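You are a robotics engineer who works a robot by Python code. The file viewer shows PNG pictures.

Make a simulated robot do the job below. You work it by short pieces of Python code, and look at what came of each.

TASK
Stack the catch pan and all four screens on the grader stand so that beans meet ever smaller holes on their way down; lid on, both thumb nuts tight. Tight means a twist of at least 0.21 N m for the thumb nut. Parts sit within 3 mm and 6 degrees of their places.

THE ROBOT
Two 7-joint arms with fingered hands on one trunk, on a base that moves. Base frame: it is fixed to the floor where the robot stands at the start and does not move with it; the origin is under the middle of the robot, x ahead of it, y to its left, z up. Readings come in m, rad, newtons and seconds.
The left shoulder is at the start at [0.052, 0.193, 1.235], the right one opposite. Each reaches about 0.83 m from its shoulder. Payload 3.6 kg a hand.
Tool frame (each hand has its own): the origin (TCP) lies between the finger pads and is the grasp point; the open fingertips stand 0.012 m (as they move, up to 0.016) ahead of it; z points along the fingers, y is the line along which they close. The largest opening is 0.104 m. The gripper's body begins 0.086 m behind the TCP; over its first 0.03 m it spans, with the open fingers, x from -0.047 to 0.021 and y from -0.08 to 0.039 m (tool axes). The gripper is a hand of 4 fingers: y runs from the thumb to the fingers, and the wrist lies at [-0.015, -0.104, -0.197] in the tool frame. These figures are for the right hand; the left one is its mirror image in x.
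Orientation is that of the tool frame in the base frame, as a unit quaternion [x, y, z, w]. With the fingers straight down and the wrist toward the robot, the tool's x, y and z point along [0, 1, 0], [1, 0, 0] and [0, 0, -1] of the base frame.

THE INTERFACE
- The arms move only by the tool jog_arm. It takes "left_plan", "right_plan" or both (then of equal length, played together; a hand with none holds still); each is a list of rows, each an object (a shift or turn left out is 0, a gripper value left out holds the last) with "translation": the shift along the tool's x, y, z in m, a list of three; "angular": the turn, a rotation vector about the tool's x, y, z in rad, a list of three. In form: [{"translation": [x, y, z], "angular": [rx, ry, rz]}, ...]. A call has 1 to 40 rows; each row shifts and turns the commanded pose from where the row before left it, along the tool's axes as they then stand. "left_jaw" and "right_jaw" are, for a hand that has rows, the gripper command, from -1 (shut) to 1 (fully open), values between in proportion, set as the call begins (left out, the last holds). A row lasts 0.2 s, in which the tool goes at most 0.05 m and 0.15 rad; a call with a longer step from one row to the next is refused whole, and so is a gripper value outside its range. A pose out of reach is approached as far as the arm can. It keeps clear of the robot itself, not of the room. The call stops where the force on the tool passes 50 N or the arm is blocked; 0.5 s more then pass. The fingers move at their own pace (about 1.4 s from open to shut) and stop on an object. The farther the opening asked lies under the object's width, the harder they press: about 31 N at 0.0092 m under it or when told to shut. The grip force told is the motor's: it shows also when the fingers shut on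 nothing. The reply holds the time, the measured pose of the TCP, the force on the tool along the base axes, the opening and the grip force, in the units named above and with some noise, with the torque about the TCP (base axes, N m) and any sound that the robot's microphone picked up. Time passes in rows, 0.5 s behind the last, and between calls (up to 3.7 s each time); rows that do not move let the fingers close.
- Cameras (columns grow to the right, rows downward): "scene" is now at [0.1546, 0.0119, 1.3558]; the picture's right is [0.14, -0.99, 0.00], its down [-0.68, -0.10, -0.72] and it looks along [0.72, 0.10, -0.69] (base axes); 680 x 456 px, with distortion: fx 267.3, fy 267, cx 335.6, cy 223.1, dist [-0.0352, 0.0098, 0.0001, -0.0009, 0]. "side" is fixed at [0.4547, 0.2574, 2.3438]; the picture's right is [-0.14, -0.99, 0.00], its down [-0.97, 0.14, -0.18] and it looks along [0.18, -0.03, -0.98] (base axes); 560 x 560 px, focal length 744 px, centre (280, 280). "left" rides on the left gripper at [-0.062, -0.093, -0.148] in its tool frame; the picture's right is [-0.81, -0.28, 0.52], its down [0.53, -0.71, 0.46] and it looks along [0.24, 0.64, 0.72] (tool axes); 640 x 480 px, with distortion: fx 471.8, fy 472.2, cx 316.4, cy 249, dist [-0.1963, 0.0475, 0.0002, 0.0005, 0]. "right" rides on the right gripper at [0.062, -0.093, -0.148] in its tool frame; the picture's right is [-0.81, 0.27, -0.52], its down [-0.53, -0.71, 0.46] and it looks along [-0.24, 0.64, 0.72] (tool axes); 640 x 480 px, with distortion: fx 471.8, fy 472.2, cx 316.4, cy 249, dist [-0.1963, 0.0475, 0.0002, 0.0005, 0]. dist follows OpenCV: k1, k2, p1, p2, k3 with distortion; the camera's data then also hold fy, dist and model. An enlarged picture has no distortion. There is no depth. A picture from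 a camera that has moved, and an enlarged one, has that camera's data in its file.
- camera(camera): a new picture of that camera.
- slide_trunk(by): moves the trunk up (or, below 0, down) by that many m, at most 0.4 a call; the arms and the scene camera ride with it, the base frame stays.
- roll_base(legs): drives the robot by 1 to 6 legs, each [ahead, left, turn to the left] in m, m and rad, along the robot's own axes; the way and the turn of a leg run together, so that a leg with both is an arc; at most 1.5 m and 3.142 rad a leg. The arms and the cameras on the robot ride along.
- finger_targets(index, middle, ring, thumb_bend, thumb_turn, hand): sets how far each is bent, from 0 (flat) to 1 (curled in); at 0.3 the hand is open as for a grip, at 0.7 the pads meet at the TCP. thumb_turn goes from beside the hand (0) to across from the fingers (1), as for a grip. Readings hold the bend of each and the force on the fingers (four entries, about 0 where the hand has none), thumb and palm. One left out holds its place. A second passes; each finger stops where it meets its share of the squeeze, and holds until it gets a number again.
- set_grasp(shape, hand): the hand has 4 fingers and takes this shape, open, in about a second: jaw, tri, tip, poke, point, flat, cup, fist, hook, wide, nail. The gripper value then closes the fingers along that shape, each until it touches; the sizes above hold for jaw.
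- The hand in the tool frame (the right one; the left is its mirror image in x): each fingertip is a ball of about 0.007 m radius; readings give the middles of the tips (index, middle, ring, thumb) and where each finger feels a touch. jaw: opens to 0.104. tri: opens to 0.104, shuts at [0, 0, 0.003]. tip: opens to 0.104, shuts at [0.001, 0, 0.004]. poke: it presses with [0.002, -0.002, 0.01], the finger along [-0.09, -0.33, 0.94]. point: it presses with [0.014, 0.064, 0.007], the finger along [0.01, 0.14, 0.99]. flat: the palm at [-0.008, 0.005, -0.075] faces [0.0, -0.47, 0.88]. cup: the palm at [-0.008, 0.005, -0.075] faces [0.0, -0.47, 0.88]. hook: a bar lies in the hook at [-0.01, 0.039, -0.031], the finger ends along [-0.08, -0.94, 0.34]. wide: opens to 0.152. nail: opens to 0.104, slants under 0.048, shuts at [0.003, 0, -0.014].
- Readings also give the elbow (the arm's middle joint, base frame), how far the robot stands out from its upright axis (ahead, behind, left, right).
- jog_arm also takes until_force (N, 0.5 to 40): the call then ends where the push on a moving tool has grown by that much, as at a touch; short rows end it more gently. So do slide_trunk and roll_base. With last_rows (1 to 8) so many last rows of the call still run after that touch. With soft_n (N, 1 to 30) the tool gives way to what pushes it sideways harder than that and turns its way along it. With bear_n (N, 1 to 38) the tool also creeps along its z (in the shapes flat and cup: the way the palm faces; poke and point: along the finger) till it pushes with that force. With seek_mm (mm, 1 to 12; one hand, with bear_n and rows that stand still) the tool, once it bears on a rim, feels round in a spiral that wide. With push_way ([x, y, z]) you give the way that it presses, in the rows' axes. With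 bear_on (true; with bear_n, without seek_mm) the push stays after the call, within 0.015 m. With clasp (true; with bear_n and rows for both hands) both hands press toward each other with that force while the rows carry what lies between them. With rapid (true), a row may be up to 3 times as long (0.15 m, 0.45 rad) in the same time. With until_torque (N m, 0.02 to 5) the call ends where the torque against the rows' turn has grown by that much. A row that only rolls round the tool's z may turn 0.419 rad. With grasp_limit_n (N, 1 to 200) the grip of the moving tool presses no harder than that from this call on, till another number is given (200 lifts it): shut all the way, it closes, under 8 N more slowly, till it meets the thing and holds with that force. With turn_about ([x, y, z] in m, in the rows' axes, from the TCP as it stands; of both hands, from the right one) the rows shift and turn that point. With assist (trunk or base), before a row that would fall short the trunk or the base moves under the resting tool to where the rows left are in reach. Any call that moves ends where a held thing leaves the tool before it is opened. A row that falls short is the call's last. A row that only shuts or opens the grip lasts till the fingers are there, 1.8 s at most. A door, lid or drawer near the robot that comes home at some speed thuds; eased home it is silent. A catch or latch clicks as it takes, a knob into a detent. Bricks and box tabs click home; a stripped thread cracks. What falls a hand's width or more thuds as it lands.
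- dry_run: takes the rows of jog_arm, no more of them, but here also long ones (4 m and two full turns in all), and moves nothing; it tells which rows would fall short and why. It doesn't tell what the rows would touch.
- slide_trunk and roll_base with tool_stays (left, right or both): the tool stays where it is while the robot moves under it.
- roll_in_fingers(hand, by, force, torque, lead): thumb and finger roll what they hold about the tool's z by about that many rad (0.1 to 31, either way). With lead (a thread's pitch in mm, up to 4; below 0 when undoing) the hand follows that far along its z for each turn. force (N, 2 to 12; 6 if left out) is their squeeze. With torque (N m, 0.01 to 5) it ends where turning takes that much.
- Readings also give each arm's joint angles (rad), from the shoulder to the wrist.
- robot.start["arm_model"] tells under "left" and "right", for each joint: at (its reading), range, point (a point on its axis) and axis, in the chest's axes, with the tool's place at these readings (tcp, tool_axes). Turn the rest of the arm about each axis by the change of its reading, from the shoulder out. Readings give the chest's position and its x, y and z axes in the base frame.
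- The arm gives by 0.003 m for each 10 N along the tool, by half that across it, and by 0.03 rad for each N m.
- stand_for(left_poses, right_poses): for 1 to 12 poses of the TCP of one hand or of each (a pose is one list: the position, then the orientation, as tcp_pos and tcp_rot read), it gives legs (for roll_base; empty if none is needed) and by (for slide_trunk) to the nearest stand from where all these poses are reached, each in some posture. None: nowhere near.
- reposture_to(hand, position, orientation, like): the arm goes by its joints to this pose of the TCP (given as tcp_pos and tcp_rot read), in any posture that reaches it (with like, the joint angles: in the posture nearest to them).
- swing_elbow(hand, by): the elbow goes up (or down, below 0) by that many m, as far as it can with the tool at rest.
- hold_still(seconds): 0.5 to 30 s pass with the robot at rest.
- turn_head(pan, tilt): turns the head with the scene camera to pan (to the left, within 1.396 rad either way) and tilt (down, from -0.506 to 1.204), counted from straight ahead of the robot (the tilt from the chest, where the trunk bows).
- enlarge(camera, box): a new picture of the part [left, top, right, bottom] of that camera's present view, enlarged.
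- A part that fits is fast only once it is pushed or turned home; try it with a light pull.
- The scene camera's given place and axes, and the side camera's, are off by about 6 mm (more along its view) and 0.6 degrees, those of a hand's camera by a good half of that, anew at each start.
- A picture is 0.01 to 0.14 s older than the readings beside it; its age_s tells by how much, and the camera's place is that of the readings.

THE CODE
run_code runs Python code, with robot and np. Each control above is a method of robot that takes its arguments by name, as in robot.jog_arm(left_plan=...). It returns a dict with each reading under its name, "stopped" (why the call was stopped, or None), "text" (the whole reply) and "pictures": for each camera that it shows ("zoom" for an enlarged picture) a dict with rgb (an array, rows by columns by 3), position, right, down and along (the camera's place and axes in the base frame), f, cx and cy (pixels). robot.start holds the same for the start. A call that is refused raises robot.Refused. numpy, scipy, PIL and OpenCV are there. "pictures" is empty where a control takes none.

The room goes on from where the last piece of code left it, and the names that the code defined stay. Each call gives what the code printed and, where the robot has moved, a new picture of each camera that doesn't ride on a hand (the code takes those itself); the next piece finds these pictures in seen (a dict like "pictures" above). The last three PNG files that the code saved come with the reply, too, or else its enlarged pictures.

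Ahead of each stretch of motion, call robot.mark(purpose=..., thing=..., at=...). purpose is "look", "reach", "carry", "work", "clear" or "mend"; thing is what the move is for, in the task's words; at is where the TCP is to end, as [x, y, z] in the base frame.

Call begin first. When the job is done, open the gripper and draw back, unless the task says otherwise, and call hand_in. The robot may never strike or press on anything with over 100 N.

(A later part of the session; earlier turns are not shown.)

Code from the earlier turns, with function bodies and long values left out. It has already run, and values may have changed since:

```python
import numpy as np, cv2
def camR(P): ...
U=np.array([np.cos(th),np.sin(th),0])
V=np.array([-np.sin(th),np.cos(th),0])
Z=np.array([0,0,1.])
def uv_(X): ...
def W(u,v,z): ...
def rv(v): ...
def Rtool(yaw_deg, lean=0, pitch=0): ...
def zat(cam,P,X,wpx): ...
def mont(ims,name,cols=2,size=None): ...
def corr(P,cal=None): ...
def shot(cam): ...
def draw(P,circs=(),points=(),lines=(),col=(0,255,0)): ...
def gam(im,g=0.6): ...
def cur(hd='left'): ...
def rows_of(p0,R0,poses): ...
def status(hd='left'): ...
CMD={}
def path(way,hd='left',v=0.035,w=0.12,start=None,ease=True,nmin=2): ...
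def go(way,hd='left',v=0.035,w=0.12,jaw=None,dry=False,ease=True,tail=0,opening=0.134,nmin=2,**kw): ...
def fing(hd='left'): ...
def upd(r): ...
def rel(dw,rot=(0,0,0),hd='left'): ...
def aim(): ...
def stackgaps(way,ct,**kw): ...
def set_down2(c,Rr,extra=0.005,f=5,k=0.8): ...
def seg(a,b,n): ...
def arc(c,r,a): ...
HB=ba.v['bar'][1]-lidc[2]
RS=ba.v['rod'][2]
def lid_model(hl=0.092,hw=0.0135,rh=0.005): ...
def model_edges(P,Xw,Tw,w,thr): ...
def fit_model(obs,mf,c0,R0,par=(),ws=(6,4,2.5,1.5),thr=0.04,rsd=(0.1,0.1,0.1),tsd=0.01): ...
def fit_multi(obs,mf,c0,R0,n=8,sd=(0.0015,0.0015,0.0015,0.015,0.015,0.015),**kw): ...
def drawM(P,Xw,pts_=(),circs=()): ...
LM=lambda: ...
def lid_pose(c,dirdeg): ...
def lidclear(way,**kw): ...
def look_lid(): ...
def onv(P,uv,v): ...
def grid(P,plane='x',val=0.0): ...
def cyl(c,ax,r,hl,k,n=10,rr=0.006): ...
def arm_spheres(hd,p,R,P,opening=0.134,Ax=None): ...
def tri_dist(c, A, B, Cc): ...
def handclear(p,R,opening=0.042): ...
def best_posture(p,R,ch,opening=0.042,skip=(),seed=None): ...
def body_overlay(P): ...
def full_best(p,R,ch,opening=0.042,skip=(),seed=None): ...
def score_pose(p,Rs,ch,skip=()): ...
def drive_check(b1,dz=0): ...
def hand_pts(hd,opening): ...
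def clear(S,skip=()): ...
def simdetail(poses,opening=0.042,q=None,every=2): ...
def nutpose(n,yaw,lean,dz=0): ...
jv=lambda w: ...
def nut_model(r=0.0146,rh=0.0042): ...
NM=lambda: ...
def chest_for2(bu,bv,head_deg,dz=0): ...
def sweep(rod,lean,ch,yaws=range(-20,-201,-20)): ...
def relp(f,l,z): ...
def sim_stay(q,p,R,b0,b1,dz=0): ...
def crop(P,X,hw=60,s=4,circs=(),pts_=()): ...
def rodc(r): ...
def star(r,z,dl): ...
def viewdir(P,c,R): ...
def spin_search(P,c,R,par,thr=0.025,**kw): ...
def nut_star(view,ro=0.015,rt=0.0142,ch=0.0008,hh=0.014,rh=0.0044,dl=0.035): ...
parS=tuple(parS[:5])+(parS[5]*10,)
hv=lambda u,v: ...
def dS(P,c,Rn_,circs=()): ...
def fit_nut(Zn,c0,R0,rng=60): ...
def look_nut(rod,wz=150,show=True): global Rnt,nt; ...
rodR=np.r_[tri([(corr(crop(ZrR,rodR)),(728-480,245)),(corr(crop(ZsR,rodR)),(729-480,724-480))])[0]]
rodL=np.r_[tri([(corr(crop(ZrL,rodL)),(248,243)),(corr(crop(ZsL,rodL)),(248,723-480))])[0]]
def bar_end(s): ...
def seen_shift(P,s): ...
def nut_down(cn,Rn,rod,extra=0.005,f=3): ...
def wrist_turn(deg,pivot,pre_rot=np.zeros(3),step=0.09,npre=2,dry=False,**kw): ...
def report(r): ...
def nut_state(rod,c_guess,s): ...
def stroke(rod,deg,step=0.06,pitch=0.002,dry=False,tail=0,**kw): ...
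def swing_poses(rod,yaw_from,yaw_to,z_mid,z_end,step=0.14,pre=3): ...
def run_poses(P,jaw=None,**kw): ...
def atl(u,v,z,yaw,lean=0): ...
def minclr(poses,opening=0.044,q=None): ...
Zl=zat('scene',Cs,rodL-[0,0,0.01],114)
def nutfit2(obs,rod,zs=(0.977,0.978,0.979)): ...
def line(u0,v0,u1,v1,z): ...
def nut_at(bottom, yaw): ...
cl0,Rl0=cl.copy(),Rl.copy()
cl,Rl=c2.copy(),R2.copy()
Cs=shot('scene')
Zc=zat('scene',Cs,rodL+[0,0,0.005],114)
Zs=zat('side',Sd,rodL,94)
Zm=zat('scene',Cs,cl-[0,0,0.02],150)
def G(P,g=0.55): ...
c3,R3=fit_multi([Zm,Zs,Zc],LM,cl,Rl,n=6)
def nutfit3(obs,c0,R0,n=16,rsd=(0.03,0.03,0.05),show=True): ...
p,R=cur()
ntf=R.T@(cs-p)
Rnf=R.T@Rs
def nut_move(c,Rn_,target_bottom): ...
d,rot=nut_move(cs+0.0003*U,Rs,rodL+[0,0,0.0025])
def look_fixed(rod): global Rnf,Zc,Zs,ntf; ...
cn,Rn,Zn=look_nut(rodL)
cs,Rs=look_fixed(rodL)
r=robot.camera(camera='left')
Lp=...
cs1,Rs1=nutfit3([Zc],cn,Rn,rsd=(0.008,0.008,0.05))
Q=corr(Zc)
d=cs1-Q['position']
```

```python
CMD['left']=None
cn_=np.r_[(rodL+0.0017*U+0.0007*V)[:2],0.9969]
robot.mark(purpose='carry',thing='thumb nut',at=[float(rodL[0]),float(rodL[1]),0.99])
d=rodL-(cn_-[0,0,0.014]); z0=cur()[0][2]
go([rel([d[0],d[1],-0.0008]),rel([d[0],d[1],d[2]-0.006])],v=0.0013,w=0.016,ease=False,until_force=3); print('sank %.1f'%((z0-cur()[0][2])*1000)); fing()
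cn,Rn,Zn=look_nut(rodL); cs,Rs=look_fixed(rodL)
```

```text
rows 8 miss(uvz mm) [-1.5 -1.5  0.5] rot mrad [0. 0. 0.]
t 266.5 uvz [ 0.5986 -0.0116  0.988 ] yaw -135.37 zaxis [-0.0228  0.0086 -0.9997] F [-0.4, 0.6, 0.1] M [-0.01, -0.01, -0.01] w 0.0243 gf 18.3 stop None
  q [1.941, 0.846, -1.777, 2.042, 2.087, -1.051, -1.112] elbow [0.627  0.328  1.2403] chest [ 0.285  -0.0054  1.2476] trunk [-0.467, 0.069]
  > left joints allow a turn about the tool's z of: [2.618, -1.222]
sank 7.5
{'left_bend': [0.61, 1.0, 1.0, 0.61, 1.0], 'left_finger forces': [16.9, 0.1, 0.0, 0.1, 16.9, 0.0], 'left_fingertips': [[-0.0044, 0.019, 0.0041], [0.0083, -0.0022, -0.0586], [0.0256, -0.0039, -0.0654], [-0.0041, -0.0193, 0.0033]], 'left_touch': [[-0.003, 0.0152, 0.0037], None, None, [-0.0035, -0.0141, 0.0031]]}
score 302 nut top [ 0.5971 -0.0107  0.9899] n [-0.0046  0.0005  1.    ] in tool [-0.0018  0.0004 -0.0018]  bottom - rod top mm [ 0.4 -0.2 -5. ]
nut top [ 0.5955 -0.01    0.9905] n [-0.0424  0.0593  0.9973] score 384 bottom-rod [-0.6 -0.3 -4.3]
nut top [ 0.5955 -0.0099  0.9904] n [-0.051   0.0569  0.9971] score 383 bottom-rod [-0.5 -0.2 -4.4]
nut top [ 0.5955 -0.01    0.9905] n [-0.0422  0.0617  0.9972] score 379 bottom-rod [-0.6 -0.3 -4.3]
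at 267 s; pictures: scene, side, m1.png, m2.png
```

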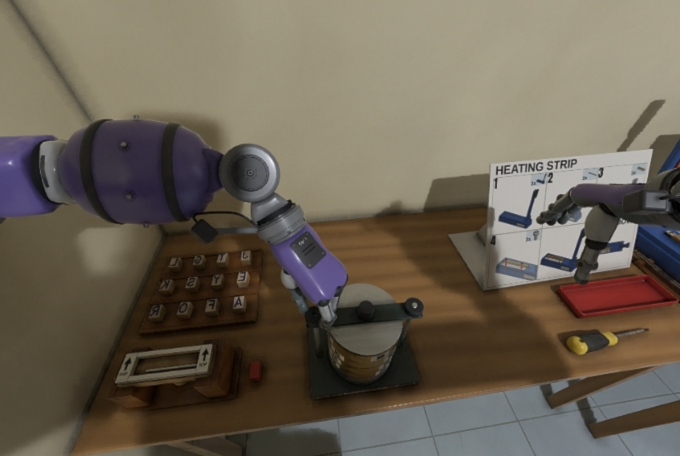

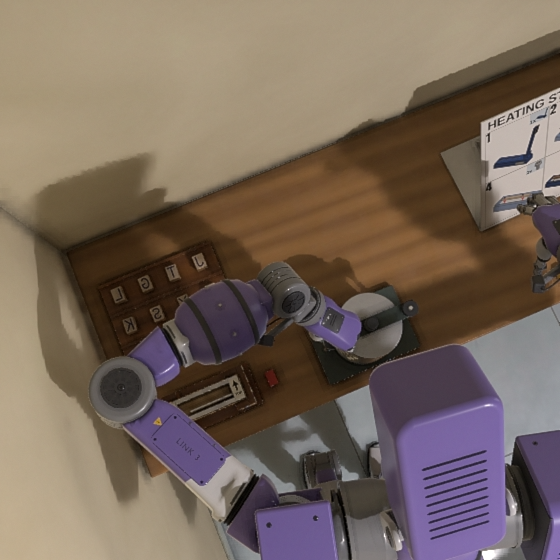

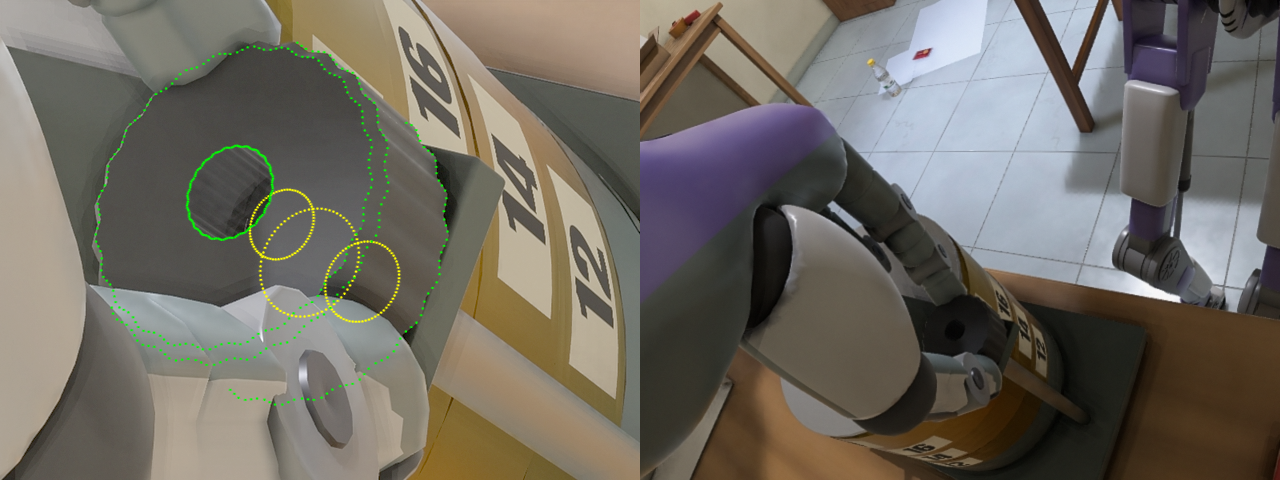

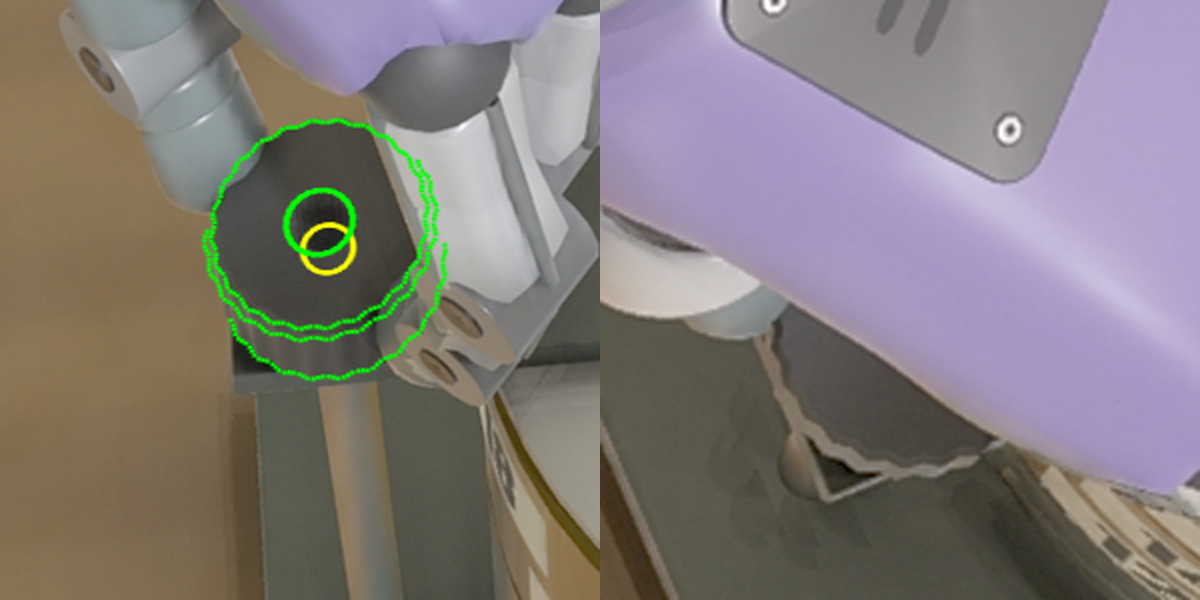

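```python
robot.mark(purpose='work',thing='thumb nut',at=[float(rodL[0]),float(rodL[1]),0.982])
piv=np.r_[(rodL+0.0003*V)[:2],0.983]
wrist_turn(-130,piv,npre=0,step=0.09,dry=True)
r=wrist_turn(-130,piv,npre=0,step=0.09,bear_n=4,until_torque=0.2); print(r.get('left_mean force'))
def lid_now():
    global c3,R3,Zm,Zs,Zl,Cs
    Cs=shot('scene'); Sd=shot('side'); Zs=zat('side',Sd,cl,100); Zm=zat('scene',Cs,cl-[0,0,0.02],150); Zl=zat('scene',Cs,rodL-[0,0,0.01],114)
    best=None
    for t in (0,0.017,0.035,0.05,0.067):
        R0=rv(t*U)@Rl0; c0=cl0+[0,0,t*0.06]+0.0005*U
        o=fit_model([Zm,Zs,Zl],LM,c0,R0)
        if best is None or o[3]>best[3]: best=o
    c3,R3=best[:2]; print('lid',best[3],uv_(c3),'n',uv_(R3[:,2]),'left hole',uv_(c3+R3@[RS,0,HB]),'right hole',uv_(c3+R3@[-RS,0,HB]))
lid_now(); L=shot('left'); Zn=zat('left',L,rodL-[0,0,0.005],190)
mont([gam(Zn['rgb'],0.55),gam(Zl['rgb'],0.6),drawM(G(Zm,0.7),c3+LM()[0]@R3.T)],'m1.png')
```

```text
every row is in reach
[ 0.599 -0.012  0.988] e0.000 m0.49 [ 1.94  0.84 -1.77  2.03  2.1  -1.08 -1.16] elb [0.63 0.32 1.24] {'rodL': (11, 'fingers'), 'stack': (12, 'fingers'), 'knob': (27, 'fingers')}
[ 0.598 -0.012  0.988] e0.000 m0.60 [ 1.92  0.71 -1.74  1.91  2.17 -1.3  -1.45] elb [0.64 0.29 1.23] {'rodL': (11, 'thumb'), 'stack': (15, 'fingers'), 'knob': (27, 'fingers')}
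[ 0.597 -0.012  0.988] e0.000 m0.52 [ 1.92  0.59 -1.74  1.83  2.17 -1.49 -1.7 ] elb [0.66 0.25 1.23] {'rodL': (11, 'thumb'), 'stack': (19, 'thumb')}
[ 0.596 -0.012  0.988] e0.000 m0.35 [ 1.93  0.48 -1.75  1.79  2.13 -1.66 -1.94] elb [0.66 0.22 1.23] {'rodL': (10, 'thumb'), 'stack': (14, 'thumb')}
[ 0.595 -0.012  0.988] e0.000 m0.22 [ 1.94  0.38 -1.76  1.81  2.06 -1.79 -2.16] elb [0.66 0.19 1.24] {'rodL': (10, 'thumb'), 'stack': (12, 'thumb')}
[ 0.595 -0.012  0.988] e0.000 m0.13 [ 1.95  0.32 -1.78  1.86  1.96 -1.88 -2.39] elb [0.67 0.17 1.24] {'rodL': (10, 'thumb'), 'stack': (11, 'thumb')}
[ 0.595 -0.011  0.988] e0.000 m0.07 [ 1.97  0.27 -1.8   1.96  1.83 -1.94 -2.61] elb [0.66 0.15 1.25] {'rodL': (10, 'thumb'), 'stack': (11, 'thumb')}
[ 0.595 -0.011  0.988] e0.000 m0.06 [ 1.98  0.27 -1.8   1.98  1.81 -1.95 -2.64] elb [0.66 0.15 1.25] {'rodL': (10, 'thumb'), 'stack': (11, 'thumb')}
t 272.1 uvz [ 0.5946 -0.0095  0.9826] yaw 94.59 zaxis [ 0.015   0.0107 -0.9998] F [0.5, -0.7, 4.0] M [0.0, -0.04, 0.05] w 0.0247 gf 18.4 stop None
  q [1.887, 0.283, -1.737, 1.967, 1.754, -2.014, -2.628] elbow [0.6657 0.1551 1.2212] chest [ 0.2846 -0.0054  1.2476] trunk [-0.467, 0.069]
{'left_bend': [0.61, 1.0, 1.0, 0.61, 1.0], 'left_finger forces': [17.4, 0.0, 0.1, 0.1, 18.4, 0.0], 'left_fingertips': [[-0.0026, 0.0183, 0.0039], [0.0083, -0.0022, -0.0586], [0.0256, -0.0039, -0.0654], [-0.0022, -0.0193, 0.0031]], 'left_touch': [[-0.0036, 0.0151, 0.0041], None, None, [-0.0031, -0.0141, 0.0031]]}
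  > left joints allow a turn about the tool's z of: [0.524, -3.316]
TCP dz mm -5.4
None
lid 253 [ 0.5972 -0.0904  0.959 ] n [-0.0096 -0.0151  0.9998] left hole [ 0.5972 -0.0104  0.966 ] right hole [ 0.5971 -0.1705  0.9636]
at 272 s; pictures: scene, side, m1.png
```

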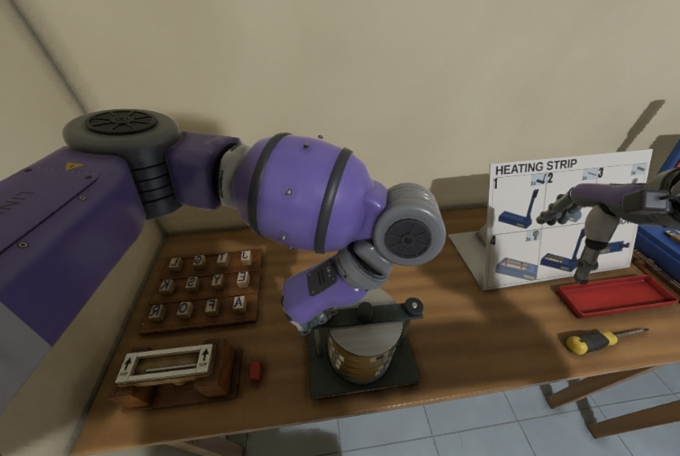

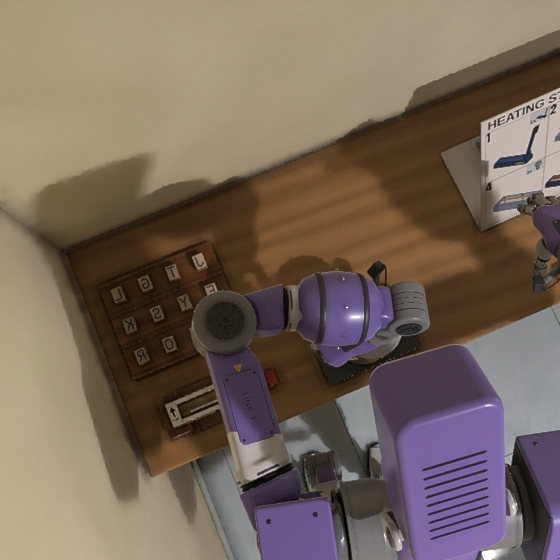

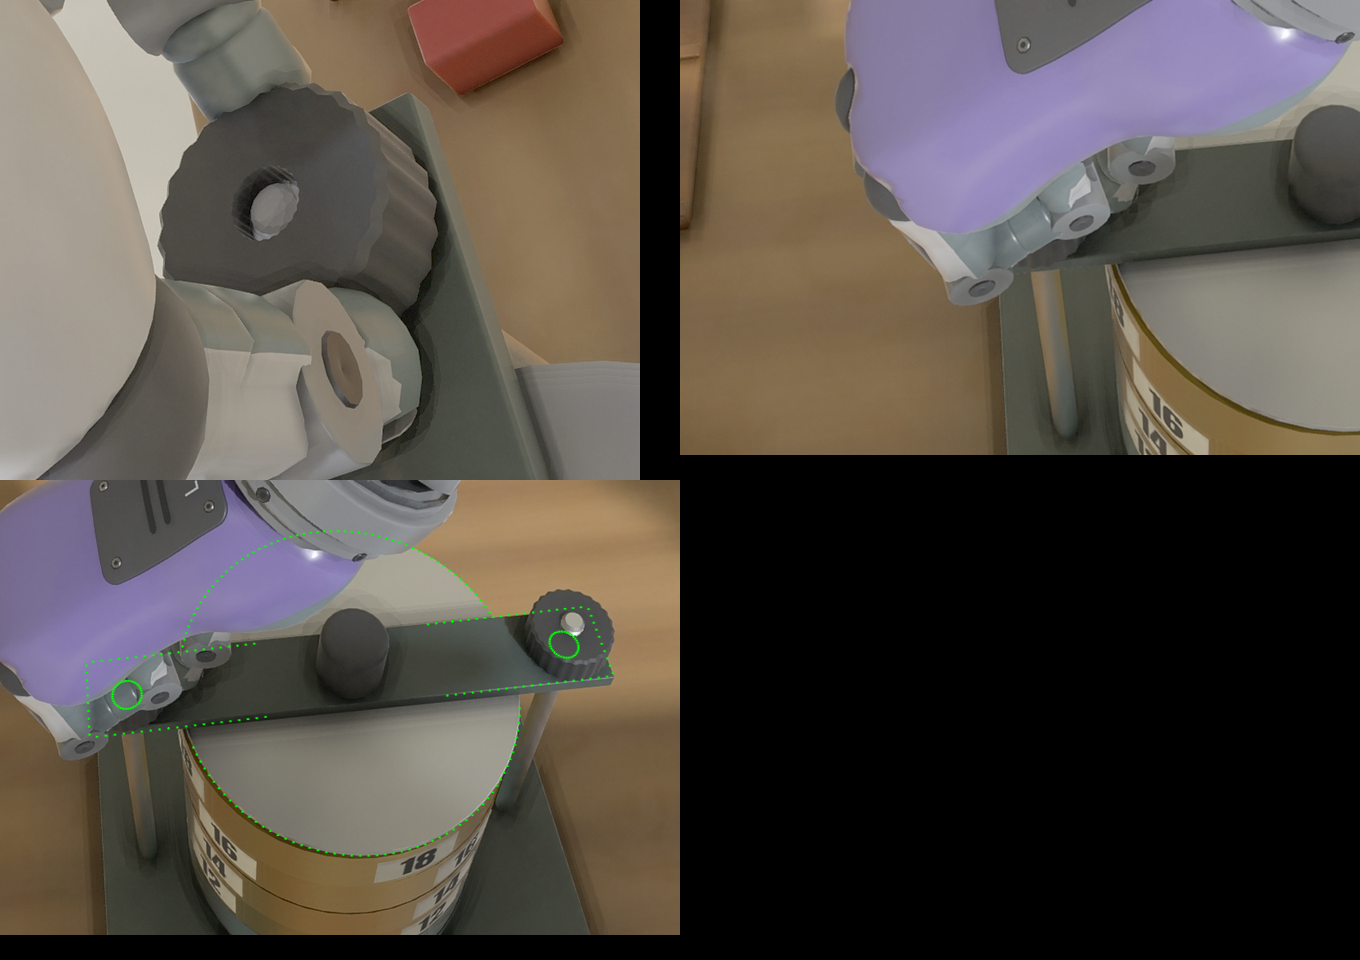

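```python
p,R=cur()
P=swing_poses(rodL,94.59-360,-178,0.9838,0.9808,step=0.14); print(len(P),minclr(P,0.04)[1:])
r=run_poses(P,jv(0.040))
lid_now(); Zc=zat('scene',Cs,rodL,114); c,Rn=nutfit2([Zc],rodL,zs=(0.982,0.984,0.986,0.988))
L=shot('left'); Zn=zat('left',L,rodL-[0,0,0.005],190)
mont([gam(Zn['rgb'],0.55),dS(Zc,c,Rn,rodc(rodL)[:1]),drawM(G(Zm,0.7),c3+LM()[0]@R3.T)],'m1.png')
```

```text
16 (np.float64(0.0001), {'rodL': (13, 'thumb'), 'stack': (6, 'thumb'), 'knob': (25, 'thumb')}, array([0.65, 0.26, 1.21]))
t 276.9 uvz [ 0.5971 -0.0094  0.9785] yaw -178.07 zaxis [ 0.0016  0.0012 -1.    ] F [0.3, -0.7, 1.0] M [0.01, 0.0, 0.0] w 0.0391 gf 0.1 stop None
  q [2.023, 0.583, -1.899, 1.852, 2.229, -1.358, -1.763] elbow [0.6563 0.2512 1.2591] chest [ 0.285  -0.0054  1.2476] trunk [-0.469, 0.068]
{'left_bend': [0.54, 0.93, 0.95, 0.55, 1.0], 'left_finger forces': [0.0, 0.0, 0.0, 0.0, 0.1, 0.1], 'left_fingertips': [[-0.0003, 0.0274, 0.0042], [0.0088, -0.0038, -0.0469], [0.0248, -0.006, -0.0562], [-0.0007, -0.0284, 0.0028]]}
  > left joints allow a turn about the tool's z of: [1.92, -1.396]
lid 337 [ 0.5969 -0.0902  0.9602] n [-0.0112 -0.0188  0.9998] left hole [ 0.5979 -0.0103  0.9675] right hole [ 0.5958 -0.1703  0.9644]
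nut top [ 0.5984 -0.0118  0.9781] n [ 0.003  -0.0142  0.9999] score 167 z on axis 0.9812 spin 14.9
at 277 s; pictures: scene, side, m1.png
```

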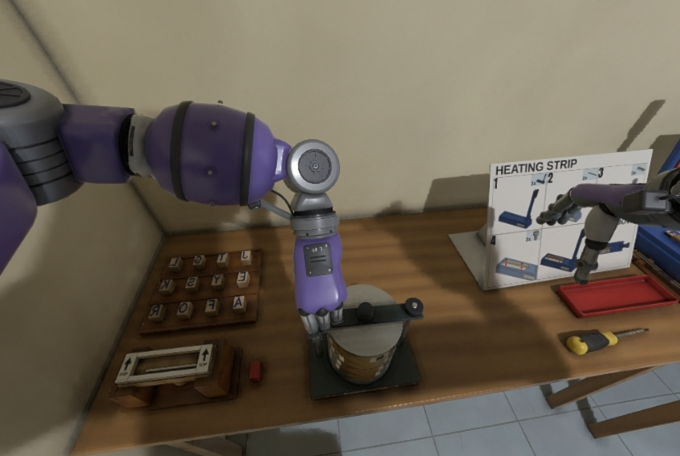

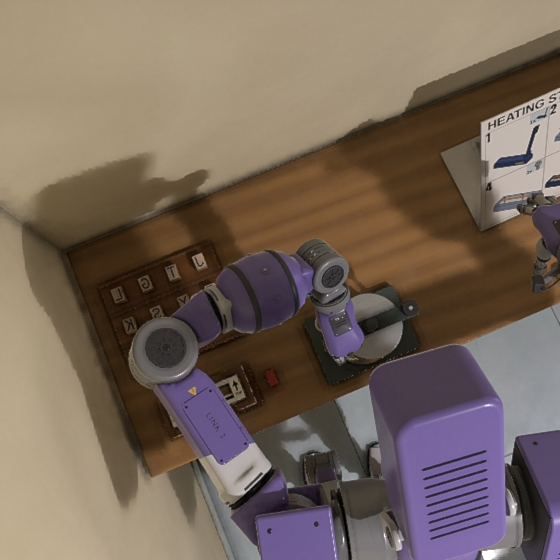

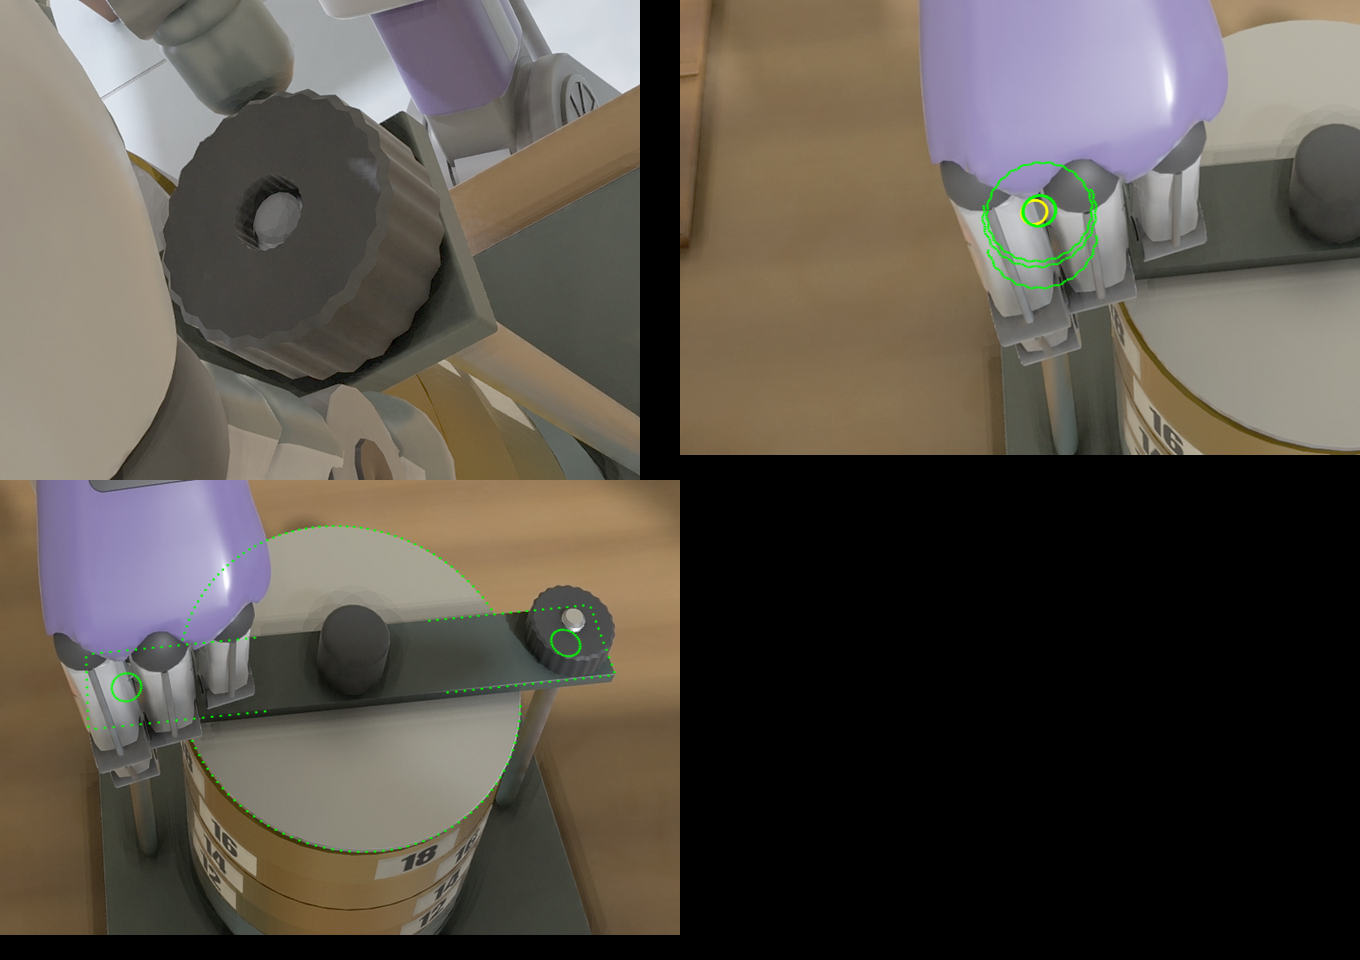

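```python
res=[]
for z0 in (0.983,0.984,0.985):
  for du in (-0.001,0,0.001):
    for sp in (0,3.75,7.5,11.25):
        c0=np.r_[rodL[:2],z0]+du*U; R1=rv([0,0,np.radians(sp)]); vw=viewdir(Zn,c0,R1)
        res.append(fit_model([Zn],lambda:nut_star(vw,*parS),c0,R1,thr=0.025,ws=(12,8,5,3,2),tsd=0.004,rsd=(0.01,0.01,0.05)))
o2=max(res,key=lambda o:o[3]); print('nut top',uv_(o2[0]),uv_(o2[1][:,2]),o2[3])
robot.mark(purpose='work',thing='thumb nut',at=[float(rodL[0]),float(rodL[1]),0.977])
r=upd(robot.roll_in_fingers(hand='left',by=21.0,force=9,torque=0.25,lead=0.5)); report(r)
lid_now(); L=shot('left'); Zn=zat('left',L,rodL-[0,0,0.005],190)
mont([gam(Zn['rgb'],0.55),drawM(G(Zm,0.7),c3+LM()[0]@R3.T)],'m1.png')
```

```text
nut top [ 0.5981 -0.0104  0.9837] [0.0018 0.0004 1.    ] 386
t 373.9 uvz [ 0.6157 -0.0114  0.9834] yaw 92.02 zaxis [ 0.0241 -0.0007 -0.9997] F [2.4, 3.4, 2.5] M [0.04, 0.0, 0.02] w 0.0001 gf 8.1 stop the grip shut on nothing
  q [2.042, 0.258, -1.901, 1.932, 1.785, -1.859, -2.761] elbow [0.665  0.1526 1.2704] chest [ 0.2863 -0.0031  1.251 ] trunk [-0.47, 0.066]
{'left_bend': [0.65, 0.93, 0.95, 0.7, 1.0], 'left_finger forces': [3.1, 0.0, 0.0, 0.0, 2.4, 0.1], 'left_fingertips': [[-0.0013, 0.0084, 0.0045], [0.0088, -0.0038, -0.0469], [0.0254, -0.007, -0.0549], [-0.0019, -0.0023, 0.0033]], 'left_touch': [[0.0034, 0.0057, 0.0046], None, None, [0.0025, -0.0017, 0.0042]]}
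  > fingers rolled: 19.583
  > strokes: 31
  > stopped: the grip shut on nothing
lid 331 [ 0.5966 -0.091   0.9587] n [-0.0057  0.0038  1.    ] left hole [ 0.5982 -0.0109  0.9642] right hole [ 0.595  -0.1709  0.9648]
at 374 s; pictures: scene, side, m1.png
```

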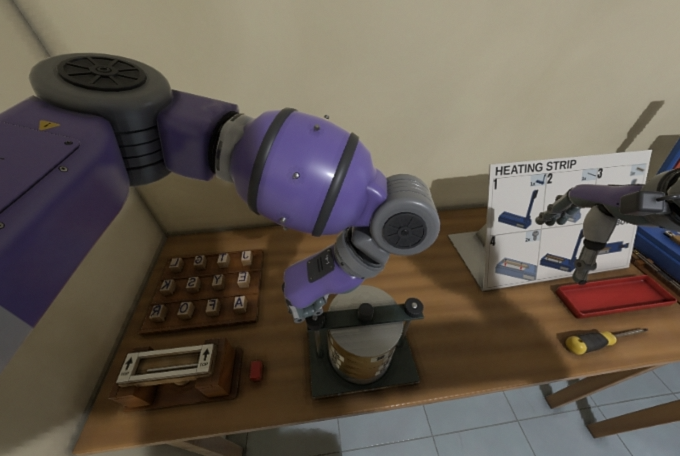

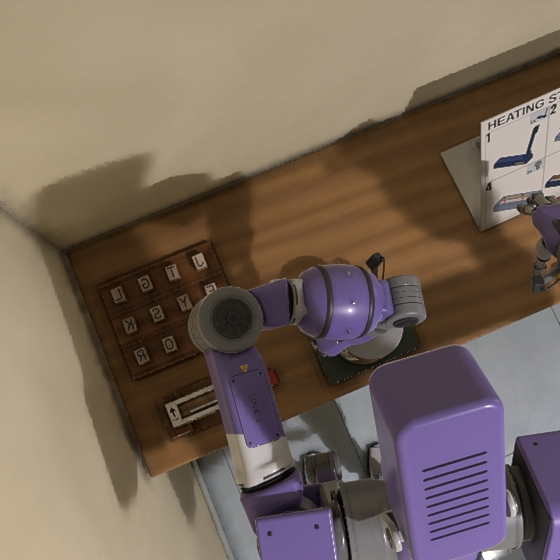

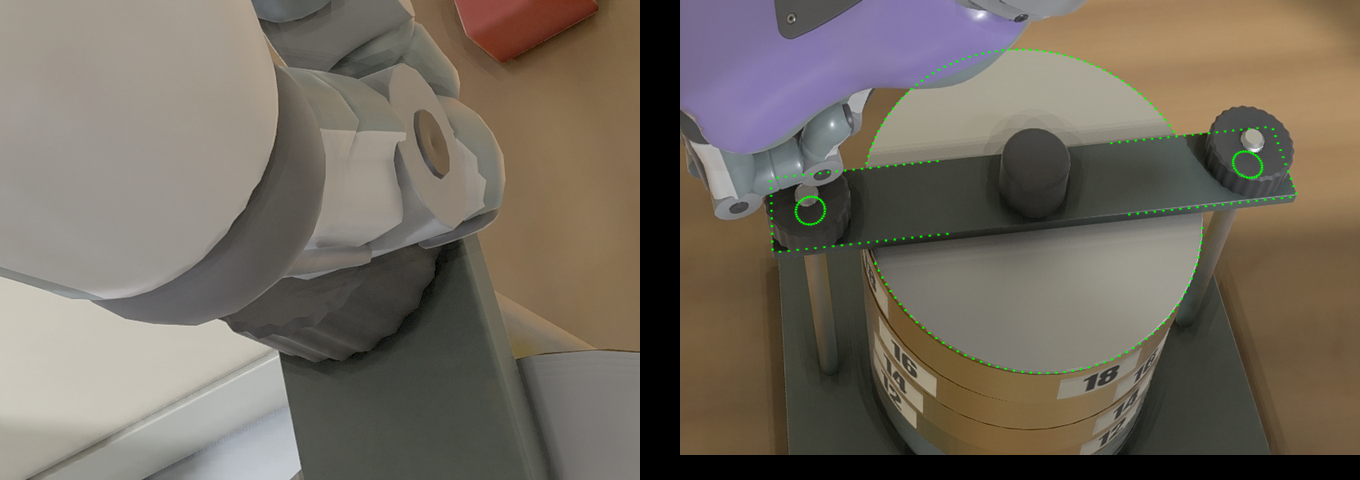

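```python
print(r['text'])
Zc=zat('scene',Cs,rodL,114); Zr=zat('scene',Cs,rodR,114); Sd=shot('side'); Zs=zat('side',Sd,cl,130)
c,Rn=nutfit2([Zc],rodL,zs=(0.977,0.978,0.979,0.980,0.981)); cr,Rr=nutfit2([Zr],rodR)
Zs0=None
low=lambda rod:[(np.r_[rod[:2],z],0.004) for z in (0.9,0.85,0.82)]
mont([cv2.resize(dS(Zc,c,Rn,rodc(rodL)[:1]+low(rodL))[80:455,190:490],None,fx=1.8,fy=1.8,interpolation=cv2.INTER_CUBIC),cv2.resize(gam(Zc['rgb'],0.5)[80:455,190:490],None,fx=1.8,fy=1.8,interpolation=cv2.INTER_CUBIC),dS(Zr,cr,Rr,rodc(rodR)[:1]+low(rodR)),draw(G(Zs,0.6),rodc(rodR)[:1]+rodc(rodL)[:1])],'m1.png')
```

```text
time_s: 373.9
left_tcp_pos: [0.5977, 0.1484, 0.9834]
left_tcp_rot: [-0.148, 0.989, 0.001, 0.012]
left_contact_force: [2.4, 3.4, 2.5]
left_mean force: [3.38, 2.63, 1.03]
left_moment: [0.04, 0.0, 0.02]
left_gripper_width: 0.0001
left_grasp_force: 8.1
left_shape: tip
left_bend: [0.65, 0.93, 0.95, 0.7, 1.0]
left_finger forces: [3.1, 0.0, 0.0, 0.0, 2.4, 0.1]
left_fingertips: [[-0.0013, 0.0084, 0.0045], [0.0088, -0.0038, -0.0469], [0.0254, -0.007, -0.0549], [-0.0019, -0.0023, 0.0033]]
left_touch: [[0.0034, 0.0057, 0.0046], -, -, [0.0025, -0.0017, 0.0042]]
left_joint angles: [2.042, 0.258, -1.901, 1.932, 1.785, -1.859, -2.761]
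left_elbow: [0.6028, 0.3195, 1.2704]
right_tcp_pos: [0.7036, -0.2238, 1.0604]
right_tcp_rot: [0.705, 0.709, 0.001, -0.002]
right_contact_force: [0.5, 0.1, 0.6]
right_mean force: [-0.09, -0.1, 0.18]
right_moment: [-0.02, 0.0, -0.02]
right_gripper_width: 0.1034
right_grasp_force: 0.0
right_shape: jaw
right_bend: [0.3, 0.3, 0.3, 0.3, 0.97]
right_finger forces: [0.0, 0.0, 0.0, 0.1, 0.0, 0.1]
right_fingertips: [[0.0059, 0.0581, 0.0031], [-0.01, 0.0586, 0.0042], [-0.0279, 0.0585, 0.0001], [0.0001, -0.0588, 0.0014]]
right_joint angles: [1.21, 1.339, -0.728, 2.197, -2.07, 1.309, -2.339]
right_elbow: [0.3807, -0.4211, 1.2017]
trunk travel left (down, up): [-0.47, 0.066]
robot x, y, heading: [0.2489, 0.0708, 0.007]
stands out: [0.532, 0.26, 0.308, 0.564]
chest position: [0.2773, 0.0711, 1.251]
chest axes: [[0.9373, 0.0054, -0.3486], [-0.0058, 1.0, -0.0003], [0.3486, 0.0023, 0.9373]]
head pan, tilt: [0.138, 0.763]
fingers rolled: 19.583
strokes: 31
stopped: the grip shut on nothing
nut top [ 0.5971 -0.0106  0.978 ] n [ 0.0044 -0.0063  1.    ] score 340 z on axis 0.9787 spin 0.6
nut top [ 0.5957 -0.1699  0.9806] n [-0.0028 -0.0005  1.    ] score 352 z on axis 0.9783 spin 8.5
at 374 s; pictures: m1.png
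```

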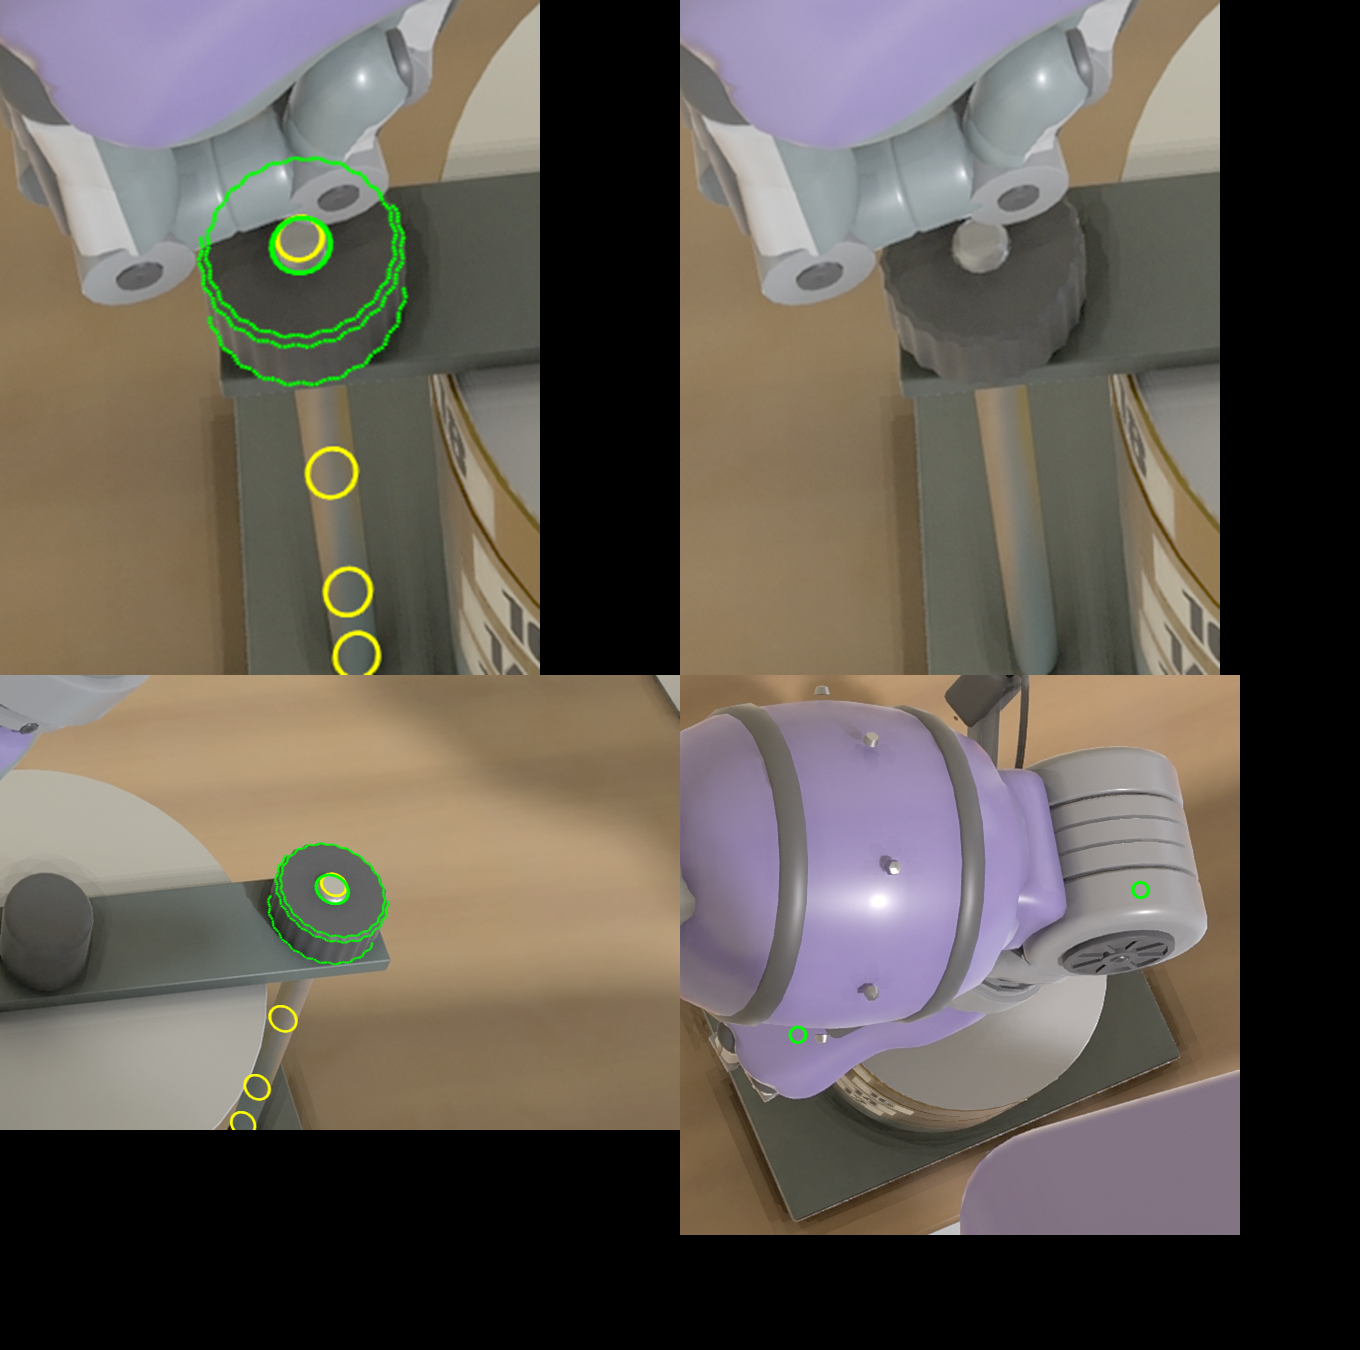

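```python
p,R=cur(); robot.mark(purpose='mend',thing='thumb nut',at=[float(rodL[0]),float(rodL[1]),0.979])
pre=[(p+[0,0,0.0005],R),(p+[0,0,0.001],R),(p+[0,0,0.001]-0.001*U,R)]
P,_=path([(np.r_[(rodL+0.007*U)[:2],0.9844],Rtool(93)),(np.r_[rodL[:2],0.984],Rtool(108)),(np.r_[rodL[:2],0.982],Rtool(170)),(np.r_[rodL[:2],0.9795],Rtool(-142))],v=0.006,w=0.135,start=pre[-1]); P=pre+P
print(len(P),minclr(P,0.044)[1:]); print(robot.dry_run(left_plan=rows_of(p,R,P))['text'].split('\n')[0])
r=run_poses(P,jv(0.044))
L=shot('left'); Zn=zat('left',L,rodL-[0,0,0.005],190); Cs=shot('scene'); Zc=zat('scene',Cs,rodL,114)
def nut_in_hand(Zn,rod,zs=(0.978,0.979)):
    res=[]
    for z0 in zs:
        for du in ([0,0],[0.0012,0],[-0.0012,0],[0,0.0012],[0,-0.0012]):
            for sp in (0,3.75,7.5,11.25):
                c0=np.r_[rod[:2],z0]+du[0]*U+du[1]*V; R1=rv([0,0,np.radians(sp)]); vw=viewdir(Zn,c0,R1)
                res.append(fit_model([Zn],lambda:nut_star(vw,*parS),c0,R1,thr=0.025,ws=(12,8,5,3,2),tsd=0.004,rsd=(0.01,0.01,0.05)))
    o=max(res,key=lambda o:o[3]); c,Rn=o[:2]
    Rc=camR(Zn); pt=np.array(Zn['position'])-cur()[1]@[-0.062,-0.093,-0.148]
    print('nut top',uv_(c),'score',o[3],'spin %.1f'%(np.degrees(np.arctan2(Rn[1,0],Rn[0,0]))%15),'TCP by picture',uv_(pt),'nut in tool',cur()[1].T@(c-pt)); return c,Rn
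c,Rn=nut_in_hand(Zn,rodL)
mont([dS(Zn,c,Rn),gam(Zc['rgb'],0.6)],'m1.png')
```

```text
23 (np.float64(0.0), {'rodL': (16, 'thumb'), 'stack': (4, 'fingers'), 'knob': (23, 'fingers'), 'wallL': (39, 'upper')}, array([0.63, 0.32, 1.25]))
every row is in reach
t 380.2 uvz [ 0.595  -0.0115  0.978 ] yaw -141.98 zaxis [-0.0039 -0.0094 -0.9999] F [-0.2, -0.3, 0.5] M [0.01, -0.01, 0.0] w 0.0423 gf 0.0 stop None
  q [2.035, 0.789, -1.943, 2.019, 2.171, -0.988, -1.29] elbow [0.6343 0.3113 1.2612] chest [ 0.2836 -0.0036  1.2515] trunk [-0.47, 0.066]
{'left_bend': [0.52, 0.93, 0.95, 0.53, 1.0], 'left_finger forces': [0.0, 0.0, 0.0, 0.1, 0.0, 0.0], 'left_fingertips': [[0.0006, 0.0289, 0.0033], [0.0074, -0.0035, -0.0469], [0.0254, -0.007, -0.0549], [-0.0001, -0.03, 0.0038]]}
  > left joints allow a turn about the tool's z of: [2.618, -0.698]
nut top [ 0.5976 -0.0103  0.9803] score 334 spin 1.6 TCP by picture [ 0.5951 -0.0127  0.9789] nut in tool [-0.0003 -0.0035 -0.0014]
at 380 s; pictures: scene, side, m1.png
```

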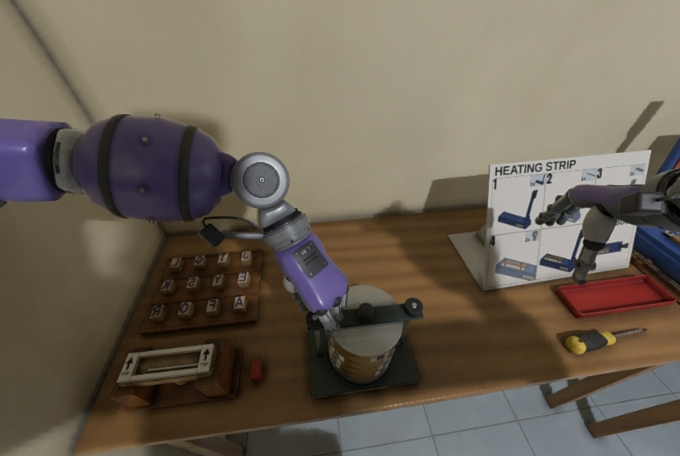

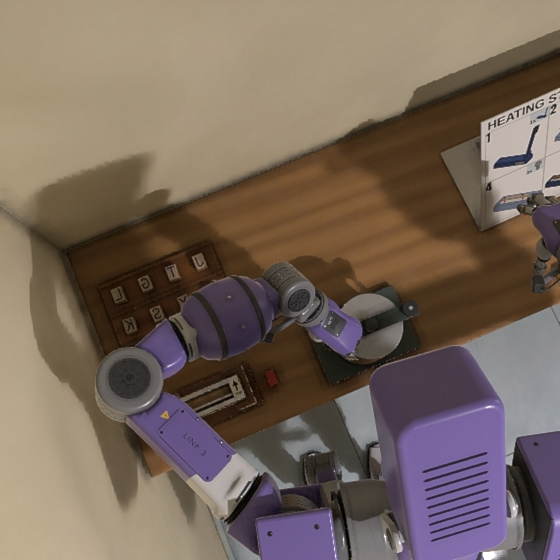

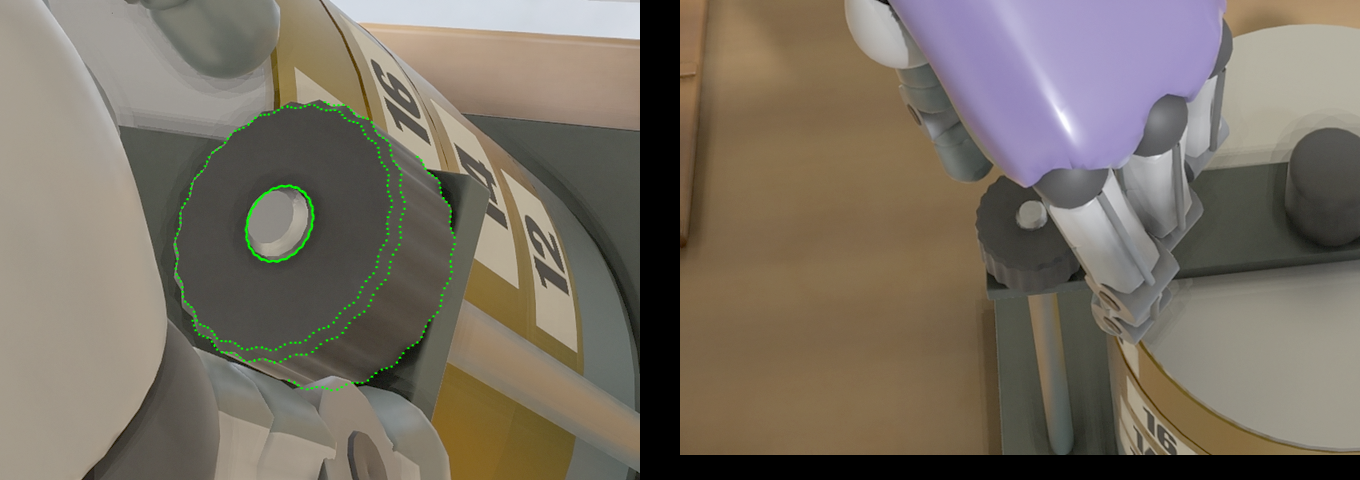

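```python
robot.mark(purpose='work',thing='thumb nut',at=[float(rodL[0]),float(rodL[1]),0.979])
r=upd(robot.jog_arm(left_plan=[dict(translation=[-0.0001,-0.0024,-0.0006])]+[dict(translation=[0,0,0])]*4,left_jaw=-1,grasp_limit_n=30)); CMD['left']=None; status(); fing()
stroke(rodL,-128,step=0.07,pitch=0.00125,dry=True)
```

```text
t 381.6 uvz [ 0.5979 -0.011   0.9802] yaw -142.09 zaxis [-0.0039 -0.0094 -0.9999] F [2.4, -1.4, 0.7] M [-0.03, -0.03, 0.01] w 0.0208 gf 30.3 stop None
  q [2.037, 0.794, -1.937, 2.012, 2.176, -0.998, -1.3] elbow [0.6315 0.3136 1.2604] chest [ 0.2839 -0.0041  1.2515] trunk [-0.47, 0.066]
{'left_bend': [0.61, 0.96, 0.98, 0.61, 1.0], 'left_finger forces': [26.0, 0.0, 0.0, 0.1, 26.2, 0.0], 'left_fingertips': [[-0.0005, 0.0178, 0.0038], [0.0082, -0.0037, -0.0506], [0.0253, -0.0066, -0.0597], [0.0003, -0.0189, 0.0033]], 'left_touch': [[-0.0014, 0.0151, 0.004], None, None, [-0.0007, -0.0143, 0.0031]]}
every row is in reach
[ 0.598 -0.011  0.98 ] e0.000 m0.52 [ 2.03  0.78 -1.93  2.    2.19 -1.02 -1.33] elb [0.63 0.31 1.26] {'rodL': (9, 'fingers'), 'stack': (6, 'fingers'), 'knob': (23, 'fingers')}
[ 0.598 -0.011  0.98 ] e0.000 m0.60 [ 2.01  0.69 -1.9   1.91  2.23 -1.2  -1.56] elb [0.65 0.28 1.26] {'rodL': (9, 'fingers'), 'stack': (9, 'fingers'), 'knob': (24, 'fingers')}
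[ 0.597 -0.012  0.98 ] e0.000 m0.63 [ 2.    0.59 -1.88  1.84  2.23 -1.36 -1.76] elb [0.65 0.25 1.26] {'rodL': (9, 'fingers'), 'stack': (14, 'fingers')}
[ 0.597 -0.012  0.98 ] e0.000 m0.51 [ 2.    0.5  -1.88  1.8   2.2  -1.5  -1.94] elb [0.66 0.23 1.26] {'rodL': (9, 'fingers'), 'stack': (10, 'thumb')}
[ 0.597 -0.012  0.98 ] e0.000 m0.40 [ 2.    0.42 -1.88  1.78  2.15 -1.61 -2.12] elb [0.66 0.2  1.26] {'rodL': (9, 'fingers'), 'stack': (6, 'thumb')}
[ 0.596 -0.012  0.98 ] e0.000 m0.31 [ 2.01  0.35 -1.89  1.8   2.08 -1.7  -2.29] elb [0.66 0.18 1.26] {'rodL': (9, 'fingers'), 'stack': (4, 'thumb')}
[ 0.596 -0.012  0.98 ] e0.000 m0.24 [ 2.02  0.3  -1.9   1.84  2.   -1.77 -2.46] elb [0.66 0.16 1.26] {'rodL': (9, 'fingers'), 'stack': (3, 'thumb')}
[ 0.596 -0.011  0.98 ] e0.000 m0.19 [ 2.03  0.26 -1.91  1.91  1.9  -1.82 -2.63] elb [0.66 0.15 1.27] {'rodL': (9, 'fingers'), 'stack': (3, 'thumb'), 'knob': (27, 'thumb')}
[ 0.596 -0.011  0.98 ] e0.000 m0.17 [ 2.05  0.24 -1.92  1.97  1.81 -1.84 -2.75] elb [0.66 0.14 1.27] {'rodL': (9, 'fingers'), 'stack': (3, 'thumb'), 'knob': (26, 'thumb')}
at 382 s; pictures: scene, side
```

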